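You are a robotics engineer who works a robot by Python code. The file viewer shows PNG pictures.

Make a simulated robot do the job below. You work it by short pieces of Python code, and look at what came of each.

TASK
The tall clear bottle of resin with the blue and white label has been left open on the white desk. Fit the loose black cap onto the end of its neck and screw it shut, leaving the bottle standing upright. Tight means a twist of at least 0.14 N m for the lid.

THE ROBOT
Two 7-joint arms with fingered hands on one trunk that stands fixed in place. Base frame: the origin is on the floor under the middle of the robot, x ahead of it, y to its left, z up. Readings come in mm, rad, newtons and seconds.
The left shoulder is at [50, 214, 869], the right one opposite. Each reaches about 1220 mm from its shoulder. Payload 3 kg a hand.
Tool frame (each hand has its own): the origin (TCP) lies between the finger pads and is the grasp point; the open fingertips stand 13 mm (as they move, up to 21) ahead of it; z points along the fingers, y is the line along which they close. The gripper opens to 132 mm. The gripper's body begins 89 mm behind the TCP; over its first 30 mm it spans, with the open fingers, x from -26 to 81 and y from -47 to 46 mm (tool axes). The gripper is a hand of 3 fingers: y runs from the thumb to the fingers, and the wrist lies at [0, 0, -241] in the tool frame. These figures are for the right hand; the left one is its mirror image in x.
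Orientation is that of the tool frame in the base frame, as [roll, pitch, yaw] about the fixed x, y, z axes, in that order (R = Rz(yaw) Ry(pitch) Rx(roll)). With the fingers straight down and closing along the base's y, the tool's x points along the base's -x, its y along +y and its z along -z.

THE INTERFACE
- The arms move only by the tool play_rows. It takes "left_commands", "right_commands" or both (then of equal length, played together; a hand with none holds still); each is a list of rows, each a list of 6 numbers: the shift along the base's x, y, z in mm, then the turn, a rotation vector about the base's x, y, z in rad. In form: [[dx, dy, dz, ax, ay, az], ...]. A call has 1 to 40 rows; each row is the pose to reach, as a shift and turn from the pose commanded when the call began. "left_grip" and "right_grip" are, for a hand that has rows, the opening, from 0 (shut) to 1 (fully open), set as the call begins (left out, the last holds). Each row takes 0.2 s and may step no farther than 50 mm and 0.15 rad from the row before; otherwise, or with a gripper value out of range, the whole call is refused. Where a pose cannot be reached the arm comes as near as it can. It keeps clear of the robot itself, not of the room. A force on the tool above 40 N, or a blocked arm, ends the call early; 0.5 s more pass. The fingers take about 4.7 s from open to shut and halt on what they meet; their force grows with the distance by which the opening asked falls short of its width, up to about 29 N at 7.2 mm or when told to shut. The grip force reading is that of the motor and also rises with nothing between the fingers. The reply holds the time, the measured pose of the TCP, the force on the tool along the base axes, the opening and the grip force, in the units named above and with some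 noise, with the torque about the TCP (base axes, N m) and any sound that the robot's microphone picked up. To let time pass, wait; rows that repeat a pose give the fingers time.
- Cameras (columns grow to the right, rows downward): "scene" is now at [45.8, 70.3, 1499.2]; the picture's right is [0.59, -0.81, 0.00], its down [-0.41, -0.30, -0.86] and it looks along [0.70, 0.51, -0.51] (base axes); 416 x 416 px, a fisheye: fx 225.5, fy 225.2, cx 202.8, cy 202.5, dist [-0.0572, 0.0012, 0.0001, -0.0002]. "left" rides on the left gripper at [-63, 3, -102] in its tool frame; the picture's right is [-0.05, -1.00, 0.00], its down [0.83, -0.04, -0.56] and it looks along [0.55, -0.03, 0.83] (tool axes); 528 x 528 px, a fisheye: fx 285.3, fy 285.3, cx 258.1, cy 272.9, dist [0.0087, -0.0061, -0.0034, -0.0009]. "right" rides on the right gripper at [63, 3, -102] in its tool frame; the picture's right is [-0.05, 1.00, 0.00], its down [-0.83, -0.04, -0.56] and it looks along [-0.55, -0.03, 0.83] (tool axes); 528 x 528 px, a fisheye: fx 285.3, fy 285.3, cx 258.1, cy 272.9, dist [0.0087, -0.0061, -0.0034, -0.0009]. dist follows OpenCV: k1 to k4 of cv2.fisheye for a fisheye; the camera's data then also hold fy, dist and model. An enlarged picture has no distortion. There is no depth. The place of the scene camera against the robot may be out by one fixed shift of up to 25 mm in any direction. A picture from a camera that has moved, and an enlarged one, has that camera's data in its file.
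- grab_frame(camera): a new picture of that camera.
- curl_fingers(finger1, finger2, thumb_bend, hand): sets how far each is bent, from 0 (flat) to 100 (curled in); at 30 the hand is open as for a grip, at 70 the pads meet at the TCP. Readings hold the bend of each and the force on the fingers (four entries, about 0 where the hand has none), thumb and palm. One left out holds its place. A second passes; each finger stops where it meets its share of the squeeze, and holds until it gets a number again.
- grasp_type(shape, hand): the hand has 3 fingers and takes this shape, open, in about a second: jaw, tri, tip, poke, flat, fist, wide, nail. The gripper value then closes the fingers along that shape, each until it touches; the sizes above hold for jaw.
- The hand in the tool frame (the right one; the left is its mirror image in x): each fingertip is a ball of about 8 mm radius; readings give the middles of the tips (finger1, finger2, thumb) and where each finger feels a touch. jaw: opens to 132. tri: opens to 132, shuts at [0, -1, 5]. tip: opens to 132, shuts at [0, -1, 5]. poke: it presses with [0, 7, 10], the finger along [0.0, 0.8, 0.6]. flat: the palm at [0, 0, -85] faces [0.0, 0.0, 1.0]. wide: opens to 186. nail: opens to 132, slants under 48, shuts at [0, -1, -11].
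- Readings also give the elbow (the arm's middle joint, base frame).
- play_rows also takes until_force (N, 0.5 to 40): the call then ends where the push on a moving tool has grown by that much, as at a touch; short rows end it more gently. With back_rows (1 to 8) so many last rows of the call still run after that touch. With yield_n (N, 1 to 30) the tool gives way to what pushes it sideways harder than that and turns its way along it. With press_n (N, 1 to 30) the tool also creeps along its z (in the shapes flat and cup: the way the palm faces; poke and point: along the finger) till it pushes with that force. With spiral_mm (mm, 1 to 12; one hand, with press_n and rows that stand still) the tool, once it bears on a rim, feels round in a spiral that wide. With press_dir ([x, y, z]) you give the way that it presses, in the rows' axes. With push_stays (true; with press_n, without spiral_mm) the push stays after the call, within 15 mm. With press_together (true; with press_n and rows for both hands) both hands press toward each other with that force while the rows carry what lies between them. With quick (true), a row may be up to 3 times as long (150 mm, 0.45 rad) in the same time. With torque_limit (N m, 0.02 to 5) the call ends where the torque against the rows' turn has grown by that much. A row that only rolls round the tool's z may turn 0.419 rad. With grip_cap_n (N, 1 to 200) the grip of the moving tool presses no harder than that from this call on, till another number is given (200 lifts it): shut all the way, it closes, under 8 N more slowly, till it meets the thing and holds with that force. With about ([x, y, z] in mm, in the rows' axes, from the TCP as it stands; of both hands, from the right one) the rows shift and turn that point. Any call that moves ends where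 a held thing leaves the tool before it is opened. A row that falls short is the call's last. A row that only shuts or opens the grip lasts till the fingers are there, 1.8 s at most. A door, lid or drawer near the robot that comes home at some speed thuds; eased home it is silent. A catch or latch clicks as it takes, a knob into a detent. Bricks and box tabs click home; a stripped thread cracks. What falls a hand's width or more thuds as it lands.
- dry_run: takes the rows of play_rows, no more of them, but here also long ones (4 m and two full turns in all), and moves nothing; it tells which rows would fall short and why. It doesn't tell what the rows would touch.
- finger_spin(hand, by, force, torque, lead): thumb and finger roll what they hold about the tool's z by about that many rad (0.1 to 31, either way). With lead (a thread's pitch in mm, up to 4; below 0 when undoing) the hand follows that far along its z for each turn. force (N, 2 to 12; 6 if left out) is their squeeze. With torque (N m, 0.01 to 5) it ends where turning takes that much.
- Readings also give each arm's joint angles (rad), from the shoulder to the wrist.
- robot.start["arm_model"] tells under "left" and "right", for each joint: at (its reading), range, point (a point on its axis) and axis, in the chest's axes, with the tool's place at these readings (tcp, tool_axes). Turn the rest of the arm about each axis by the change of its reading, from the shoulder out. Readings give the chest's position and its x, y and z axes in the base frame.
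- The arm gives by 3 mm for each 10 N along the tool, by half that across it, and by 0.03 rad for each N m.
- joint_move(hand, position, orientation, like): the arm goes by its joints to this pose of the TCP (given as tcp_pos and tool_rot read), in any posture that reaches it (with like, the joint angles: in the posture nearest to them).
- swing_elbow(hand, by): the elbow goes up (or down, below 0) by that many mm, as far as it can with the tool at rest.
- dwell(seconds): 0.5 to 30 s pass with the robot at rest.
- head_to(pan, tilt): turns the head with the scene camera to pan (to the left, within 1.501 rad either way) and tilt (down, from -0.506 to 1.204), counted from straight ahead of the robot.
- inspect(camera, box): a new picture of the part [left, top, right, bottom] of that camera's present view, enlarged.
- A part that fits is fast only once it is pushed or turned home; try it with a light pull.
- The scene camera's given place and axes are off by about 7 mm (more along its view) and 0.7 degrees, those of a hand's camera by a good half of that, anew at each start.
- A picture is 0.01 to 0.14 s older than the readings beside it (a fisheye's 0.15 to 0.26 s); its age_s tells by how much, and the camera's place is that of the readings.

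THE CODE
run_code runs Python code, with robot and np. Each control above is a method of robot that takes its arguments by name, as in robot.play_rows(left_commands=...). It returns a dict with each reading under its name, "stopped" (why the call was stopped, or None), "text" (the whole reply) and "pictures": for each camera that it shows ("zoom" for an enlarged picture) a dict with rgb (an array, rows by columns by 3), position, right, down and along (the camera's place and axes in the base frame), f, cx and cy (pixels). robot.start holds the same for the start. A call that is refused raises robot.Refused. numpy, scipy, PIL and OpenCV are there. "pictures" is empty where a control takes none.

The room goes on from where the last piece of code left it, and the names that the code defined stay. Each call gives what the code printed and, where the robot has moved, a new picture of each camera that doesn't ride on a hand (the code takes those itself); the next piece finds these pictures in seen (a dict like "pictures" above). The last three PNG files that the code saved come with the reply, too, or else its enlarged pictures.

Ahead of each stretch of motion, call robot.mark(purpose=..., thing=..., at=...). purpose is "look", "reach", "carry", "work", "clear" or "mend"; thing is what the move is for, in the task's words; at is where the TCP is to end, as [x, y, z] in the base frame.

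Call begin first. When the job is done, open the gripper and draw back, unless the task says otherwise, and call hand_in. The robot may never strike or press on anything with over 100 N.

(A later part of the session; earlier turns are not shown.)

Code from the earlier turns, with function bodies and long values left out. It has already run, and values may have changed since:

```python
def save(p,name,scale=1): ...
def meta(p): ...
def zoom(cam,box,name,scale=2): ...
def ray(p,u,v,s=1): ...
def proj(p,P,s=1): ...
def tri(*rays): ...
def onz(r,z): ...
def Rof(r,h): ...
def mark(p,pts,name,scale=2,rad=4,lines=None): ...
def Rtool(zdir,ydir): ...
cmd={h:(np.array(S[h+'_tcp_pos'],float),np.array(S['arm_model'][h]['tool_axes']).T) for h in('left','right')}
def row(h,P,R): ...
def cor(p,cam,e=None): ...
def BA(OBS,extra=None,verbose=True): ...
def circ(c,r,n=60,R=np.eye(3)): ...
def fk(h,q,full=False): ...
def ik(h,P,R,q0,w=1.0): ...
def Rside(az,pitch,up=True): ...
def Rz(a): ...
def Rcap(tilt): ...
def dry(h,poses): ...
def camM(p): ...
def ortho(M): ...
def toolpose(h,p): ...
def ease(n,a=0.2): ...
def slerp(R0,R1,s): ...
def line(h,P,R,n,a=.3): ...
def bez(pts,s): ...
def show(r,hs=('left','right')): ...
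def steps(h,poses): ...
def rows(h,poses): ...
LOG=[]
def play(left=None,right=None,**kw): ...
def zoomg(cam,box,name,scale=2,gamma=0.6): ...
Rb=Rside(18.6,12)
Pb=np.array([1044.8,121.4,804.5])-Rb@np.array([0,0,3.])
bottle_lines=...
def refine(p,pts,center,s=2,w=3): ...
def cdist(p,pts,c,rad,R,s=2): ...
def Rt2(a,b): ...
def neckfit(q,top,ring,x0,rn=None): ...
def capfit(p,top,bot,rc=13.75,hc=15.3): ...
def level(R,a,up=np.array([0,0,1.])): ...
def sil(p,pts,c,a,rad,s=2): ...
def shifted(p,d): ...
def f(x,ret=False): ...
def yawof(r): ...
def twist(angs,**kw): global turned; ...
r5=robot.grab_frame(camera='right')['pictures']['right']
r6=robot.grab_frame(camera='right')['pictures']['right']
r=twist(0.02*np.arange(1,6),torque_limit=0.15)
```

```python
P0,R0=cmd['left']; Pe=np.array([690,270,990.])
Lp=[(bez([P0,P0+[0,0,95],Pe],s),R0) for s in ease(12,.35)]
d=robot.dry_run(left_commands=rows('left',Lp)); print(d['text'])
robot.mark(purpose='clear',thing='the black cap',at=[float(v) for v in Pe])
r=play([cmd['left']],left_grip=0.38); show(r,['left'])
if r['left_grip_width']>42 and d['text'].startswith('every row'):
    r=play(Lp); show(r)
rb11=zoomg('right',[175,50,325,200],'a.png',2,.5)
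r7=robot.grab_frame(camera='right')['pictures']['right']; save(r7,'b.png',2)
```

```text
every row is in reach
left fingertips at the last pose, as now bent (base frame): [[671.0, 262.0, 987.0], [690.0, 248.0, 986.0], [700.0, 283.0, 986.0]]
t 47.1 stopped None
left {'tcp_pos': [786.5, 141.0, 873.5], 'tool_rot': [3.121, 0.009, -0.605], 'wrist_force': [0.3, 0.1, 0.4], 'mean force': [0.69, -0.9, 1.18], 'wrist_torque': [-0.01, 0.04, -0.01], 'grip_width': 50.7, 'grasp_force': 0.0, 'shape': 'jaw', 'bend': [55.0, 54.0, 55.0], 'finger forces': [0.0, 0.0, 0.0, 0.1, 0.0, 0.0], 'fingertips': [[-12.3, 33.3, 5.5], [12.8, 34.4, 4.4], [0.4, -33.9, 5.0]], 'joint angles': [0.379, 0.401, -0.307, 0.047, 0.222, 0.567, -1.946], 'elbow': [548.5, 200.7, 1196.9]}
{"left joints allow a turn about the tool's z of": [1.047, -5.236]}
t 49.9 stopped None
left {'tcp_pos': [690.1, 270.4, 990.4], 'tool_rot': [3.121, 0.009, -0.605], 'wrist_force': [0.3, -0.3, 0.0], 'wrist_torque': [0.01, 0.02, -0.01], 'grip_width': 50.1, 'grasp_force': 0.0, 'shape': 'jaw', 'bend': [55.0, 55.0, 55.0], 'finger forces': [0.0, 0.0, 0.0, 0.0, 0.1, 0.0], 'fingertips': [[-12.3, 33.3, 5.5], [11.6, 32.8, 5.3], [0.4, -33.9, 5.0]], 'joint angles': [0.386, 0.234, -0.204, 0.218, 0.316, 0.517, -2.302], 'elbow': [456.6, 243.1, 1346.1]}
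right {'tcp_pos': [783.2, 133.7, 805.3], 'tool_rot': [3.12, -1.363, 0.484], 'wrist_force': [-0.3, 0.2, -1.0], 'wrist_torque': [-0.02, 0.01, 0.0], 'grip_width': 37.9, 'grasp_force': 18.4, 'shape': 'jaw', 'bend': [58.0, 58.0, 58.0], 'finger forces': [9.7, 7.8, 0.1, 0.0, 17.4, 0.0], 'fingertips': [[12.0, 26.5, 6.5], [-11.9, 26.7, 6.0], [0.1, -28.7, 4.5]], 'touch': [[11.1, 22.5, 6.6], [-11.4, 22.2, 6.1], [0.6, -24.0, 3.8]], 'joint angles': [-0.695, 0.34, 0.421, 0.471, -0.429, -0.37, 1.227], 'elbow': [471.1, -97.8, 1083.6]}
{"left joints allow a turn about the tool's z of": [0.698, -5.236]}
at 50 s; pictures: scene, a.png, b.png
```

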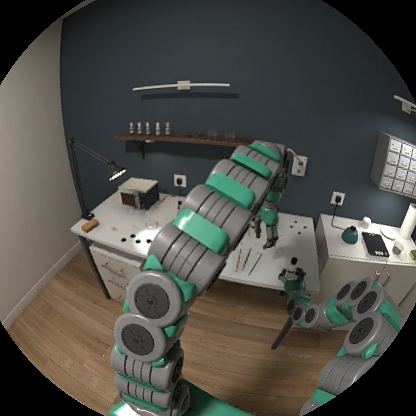

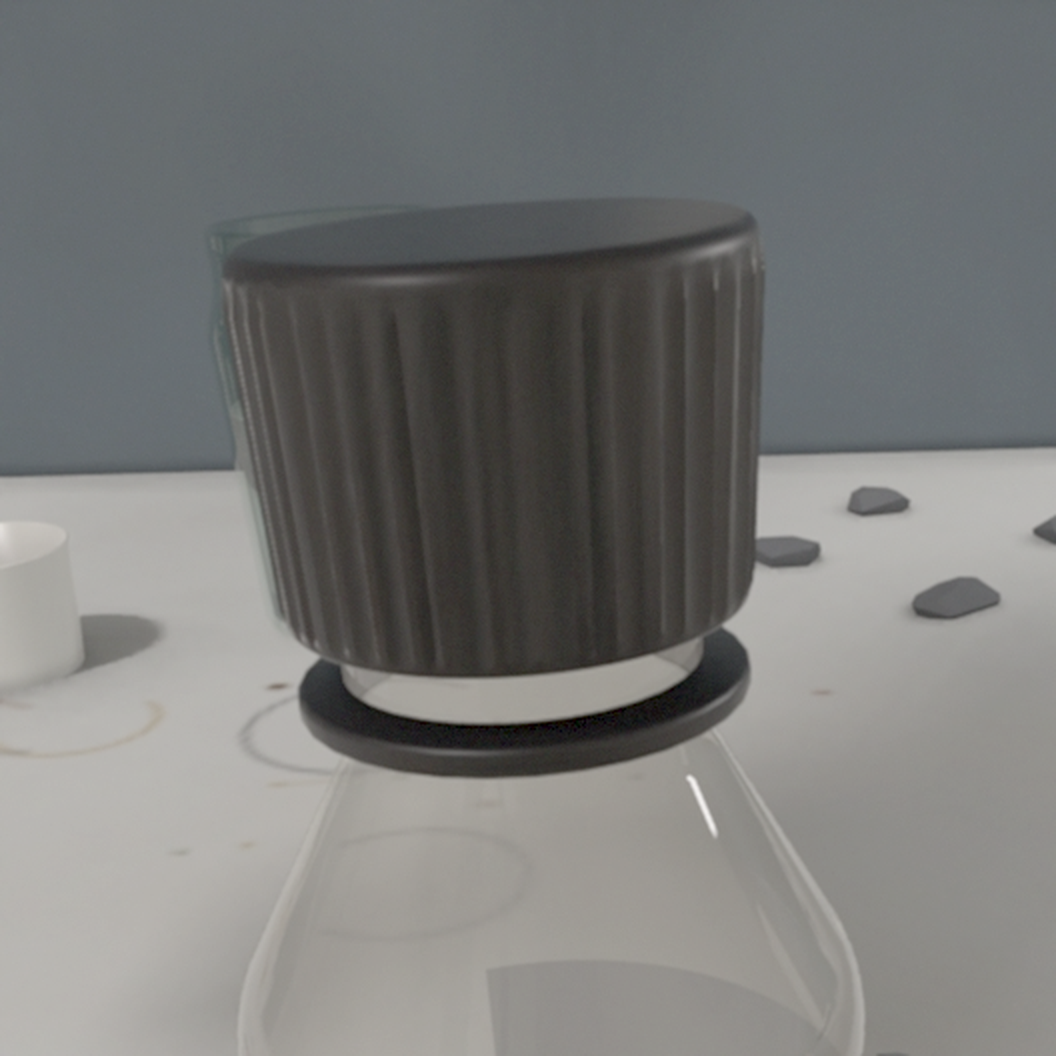

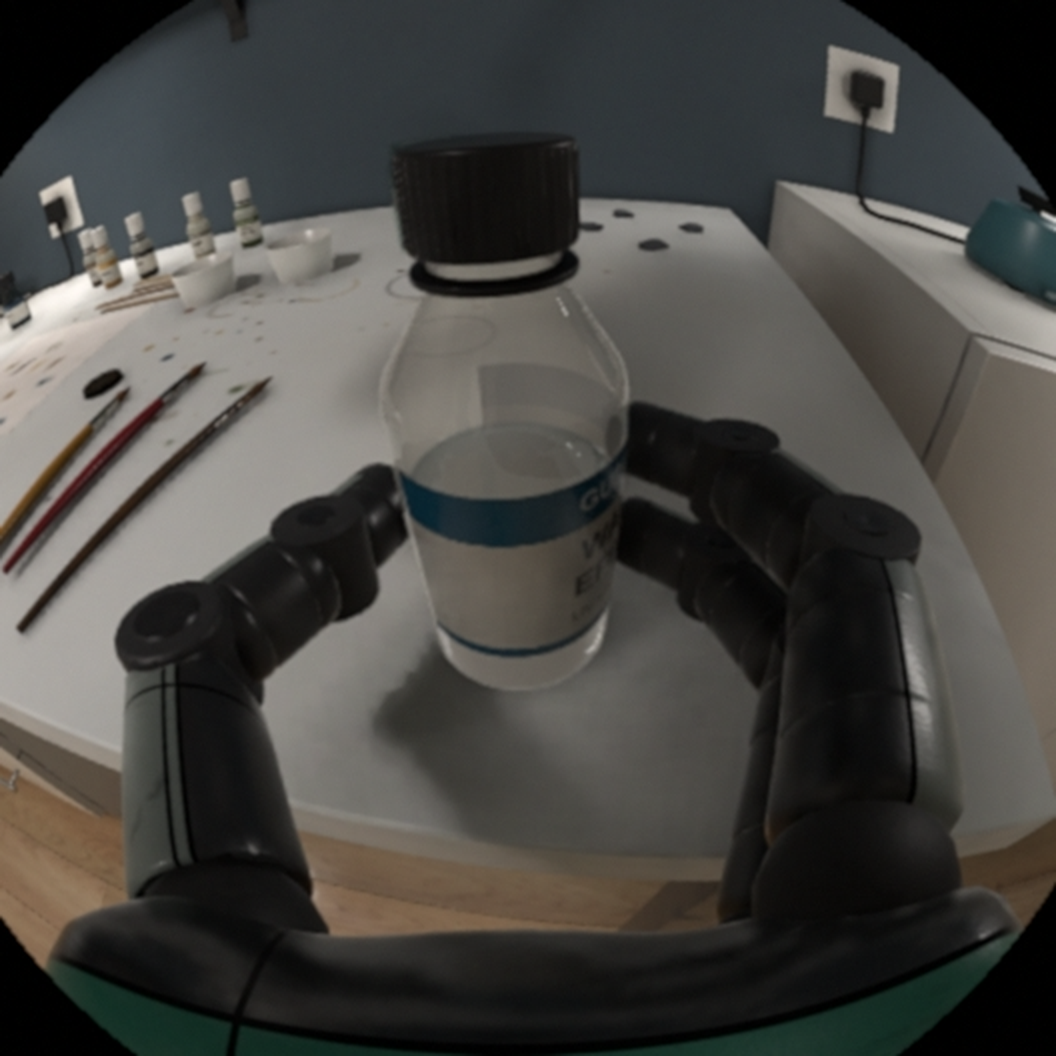

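```python
P0,R0=cmd['right']; Pf=np.array([Pb[0],Pb[1],P0[2]])
Rp=[(bez([P0,P0+[0,0,26],Pf+[0,0,22],Pf+[0,0,4]],s),slerp(R0,Rb,3*s*s-2*s**3)) for s in np.linspace(0,1,16)[1:]]
d=robot.dry_run(right_commands=rows('right',Rp)); print(d['text'])
if d['text'].startswith('every row'):
    robot.mark(purpose='carry',thing='the tall clear bottle of resin',at=[float(v) for v in Pf])
    r=play(right=Rp); show(r,['right'])
    if r['stopped'] is None:
        r=play(right=[(Pf+[0,0,z],Rb) for z in (2.5,1,0,-1,-2,-2.7,-3.4,-4.1,-4.8,-5.5)],until_force=2.5); show(r,['right'])
    r8=robot.grab_frame(camera='right')['pictures']['right']
    mark(cor(r8,'right'),None,'b.png',2,lines=bottle_lines([1044.5,120],759.5))
```

```text
every row is in reach
right fingertips at the last pose, as now bent (base frame): [[1058.0, 98.0, 820.0], [1053.0, 96.0, 796.0], [1036.0, 149.0, 808.0]]
t 53.4 stopped None
right {'tcp_pos': [1041.1, 121.8, 810.9], 'tool_rot': [3.125, -1.359, 0.332], 'wrist_force': [-0.1, 0.6, -1.8], 'wrist_torque': [0.02, 0.01, 0.01], 'grip_width': 37.9, 'grasp_force': 18.1, 'shape': 'jaw', 'bend': [58.0, 58.0, 58.0], 'finger forces': [9.7, 7.7, 0.0, 0.1, 17.3, 0.0], 'fingertips': [[12.0, 26.5, 6.5], [-11.9, 26.7, 6.0], [0.1, -28.7, 4.5]], 'touch': [[12.2, 22.2, 5.8], [-11.5, 22.2, 5.8], [0.1, -23.0, 2.8]], 'joint angles': [-0.581, 0.546, 0.175, 0.105, -0.304, -0.094, 1.864], 'elbow': [557.7, -19.1, 979.0]}
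{"right joints allow a turn about the tool's z of": [3.316, -6.283]}
resync right
t 55.1 stopped stopped in row 6 (right hand): the force on the tool changed by as much as was asked; the commanded pose now lies on the row's line, as far along as the tool got
right {'tcp_pos': [1041.8, 120.1, 804.7], 'tool_rot': [3.125, -1.359, 0.332], 'wrist_force': [-0.4, 0.5, -0.4], 'wrist_torque': [0.0, 0.02, 0.0], 'grip_width': 38.2, 'grasp_force': 18.2, 'shape': 'jaw', 'bend': [58.0, 58.0, 58.0], 'finger forces': [9.3, 8.2, 0.1, 0.0, 17.5, 0.0], 'fingertips': [[12.0, 26.5, 6.5], [-11.9, 26.7, 6.0], [0.1, -28.7, 4.5]], 'touch': [[12.2, 21.9, 6.1], [-10.3, 21.7, 6.1], [0.2, -23.4, 3.0]], 'joint angles': [-0.576, 0.55, 0.171, 0.103, -0.3, -0.094, 1.864], 'elbow': [558.6, -19.4, 972.7]}
{"right joints allow a turn about the tool's z of": [3.316, -6.283], 'stopped in row 6 (right hand)': "the force on the tool changed by as much as was asked; the commanded pose now lies on the row's line, as far along as the tool got"}
at 55 s; pictures: scene, b.png
```

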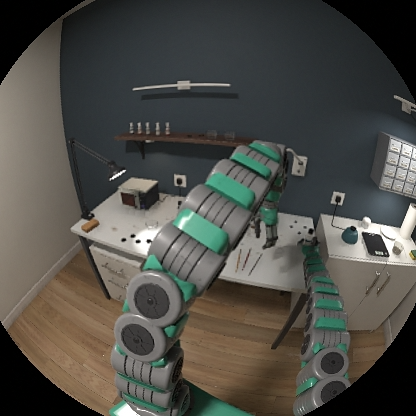

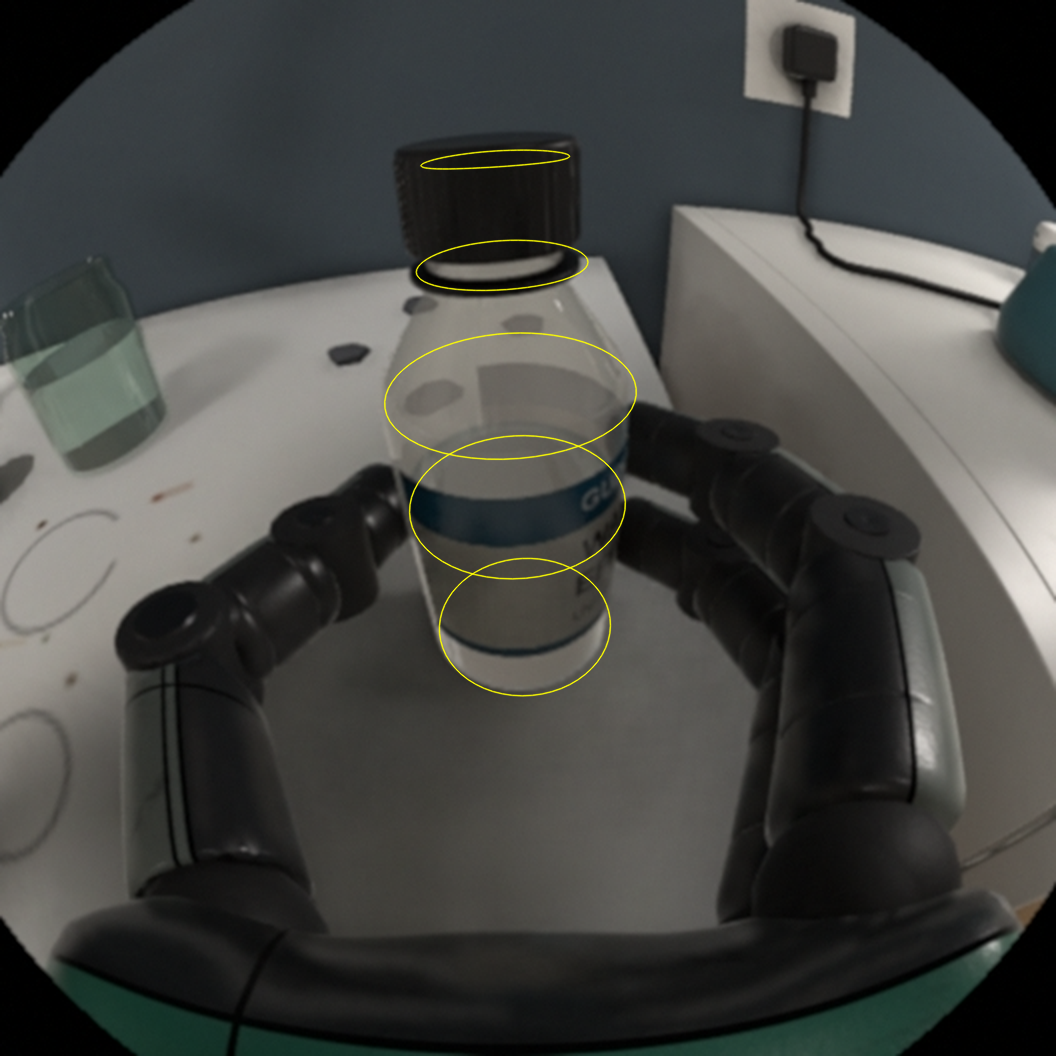

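```python
P0,R0=cmd['right']; u=np.array([np.cos(np.radians(18.6)),np.sin(np.radians(18.6)),0]); Pe=P0-190*u+[0,0,60]
Rp=[(bez([P0,P0-90*u+[0,0,15],Pe],s),R0) for s in ease(11,.35)]
d=robot.dry_run(right_commands=rows('right',Rp)); print(d['text'])
robot.mark(purpose='clear',thing='the tall clear bottle of resin',at=[float(v) for v in Pe])
r=play(right=[cmd['right']],right_grip=0.6); show(r,['right'])
if r['right_grip_width']>68 and d['text'].startswith('every row'):
    r=play(right=Rp); show(r)
r9=robot.grab_frame(camera='right')['pictures']['right']; save(r9,'a.png',2)
uv=proj(cor(r9,'right'),[1044.5,121,820])[0]
zf=zoomg('right',[uv[0]-70,uv[1]-70,uv[0]+70,uv[1]+70],'b.png')
zs=zoom('scene',[225,200,335,300],'c.png')
print([l for r_ in LOG for l in r_['text'].split('\n') if any(w in l.lower() for w in('sound','heard','thud','crack','click'))])
```

```text
every row is in reach
right fingertips at the last pose, as now bent (base frame): [[878.0, 37.0, 876.0], [873.0, 35.0, 853.0], [856.0, 89.0, 865.0]]
t 56.6 stopped None
right {'tcp_pos': [1041.9, 120.2, 804.5], 'tool_rot': [3.122, -1.359, 0.337], 'wrist_force': [-0.1, 0.1, 1.1], 'mean force': [-0.06, 0.04, 0.31], 'wrist_torque': [0.0, -0.01, 0.0], 'grip_width': 77.9, 'grasp_force': 0.0, 'shape': 'jaw', 'bend': [46.0, 46.0, 47.0], 'finger forces': [0.1, 0.1, 0.0, 0.0, 0.0, 0.0], 'fingertips': [[12.4, 47.2, 4.5], [-11.9, 48.2, 5.2], [0.2, -48.6, 4.1]], 'joint angles': [-0.576, 0.55, 0.171, 0.103, -0.3, -0.094, 1.864], 'elbow': [558.6, -19.4, 972.7]}
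{"right joints allow a turn about the tool's z of": [3.316, -6.283]}
t 59.3 stopped None
left {'tcp_pos': [690.3, 270.2, 990.3], 'tool_rot': [3.121, 0.009, -0.605], 'wrist_force': [-0.1, 1.2, 0.3], 'wrist_torque': [0.02, -0.01, -0.03], 'grip_width': 50.1, 'grasp_force': 0.0, 'shape': 'jaw', 'bend': [55.0, 55.0, 55.0], 'finger forces': [0.0, 0.0, 0.0, 0.1, 0.1, 0.1], 'fingertips': [[-12.3, 33.3, 5.5], [11.6, 32.8, 5.3], [0.4, -33.9, 5.0]], 'joint angles': [0.386, 0.234, -0.204, 0.216, 0.316, 0.517, -2.3], 'elbow': [454.5, 244.1, 1342.8]}
right {'tcp_pos': [861.3, 59.4, 865.0], 'tool_rot': [3.119, -1.359, 0.336], 'wrist_force': [-0.4, 0.5, 0.5], 'wrist_torque': [-0.01, -0.01, 0.06], 'grip_width': 78.1, 'grasp_force': 0.0, 'shape': 'jaw', 'bend': [46.0, 46.0, 47.0], 'finger forces': [0.0, 0.1, 0.0, 0.0, 0.1, 0.0], 'fingertips': [[12.4, 47.2, 4.5], [-11.9, 48.2, 5.2], [0.6, -48.2, 3.4]], 'joint angles': [-0.689, 0.314, 0.457, 0.419, -0.351, -0.297, 1.204], 'elbow': [480.4, -129.5, 1124.3]}
{"right joints allow a turn about the tool's z of": [1.745, -4.887]}
c.png 2.82 times; it has an f, cx and cy of its own {'f': 635.2, 'cx': -62.9, 'cy': 35.0} (416, 416, 3)
[]
at 59 s; pictures: scene, a.png, b.png, c.png
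```

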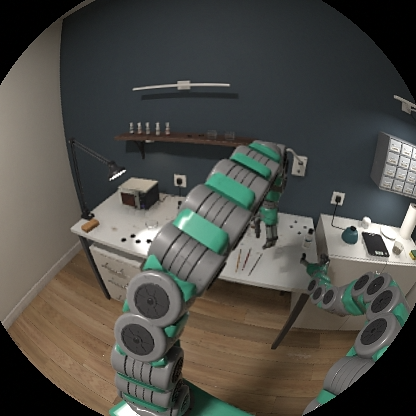

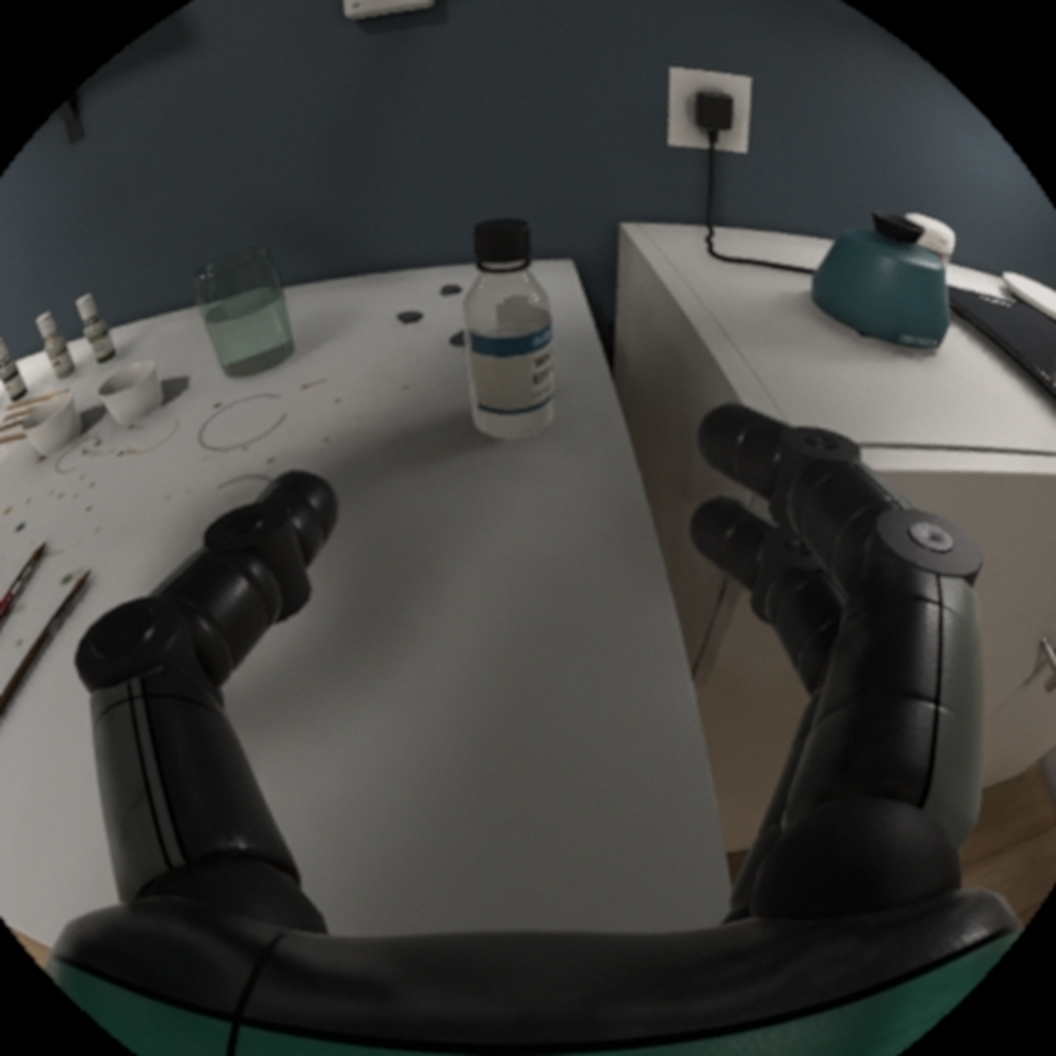

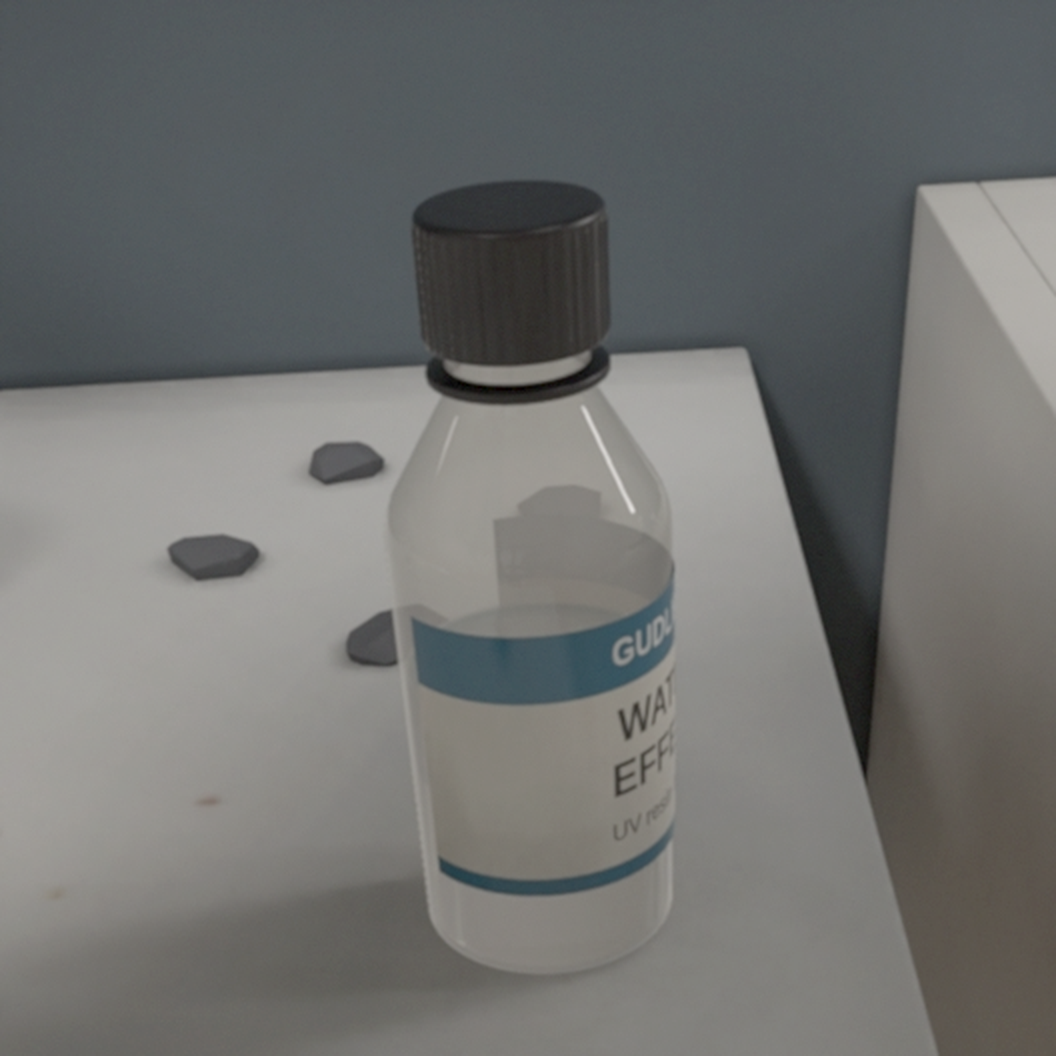

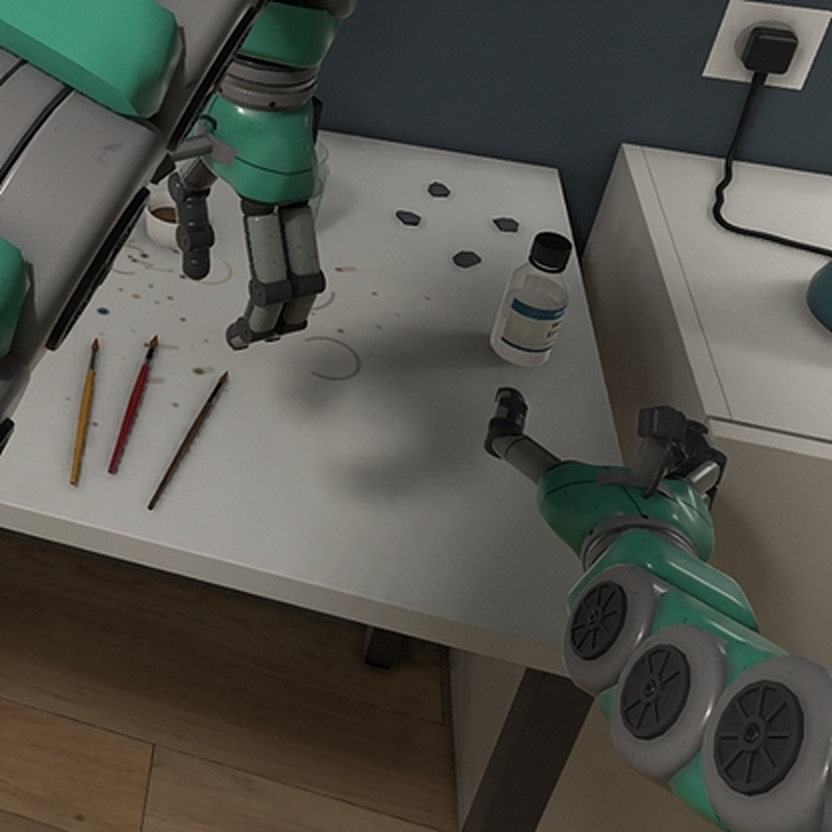

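Request:
hand_in()

```text
Handed in.
```

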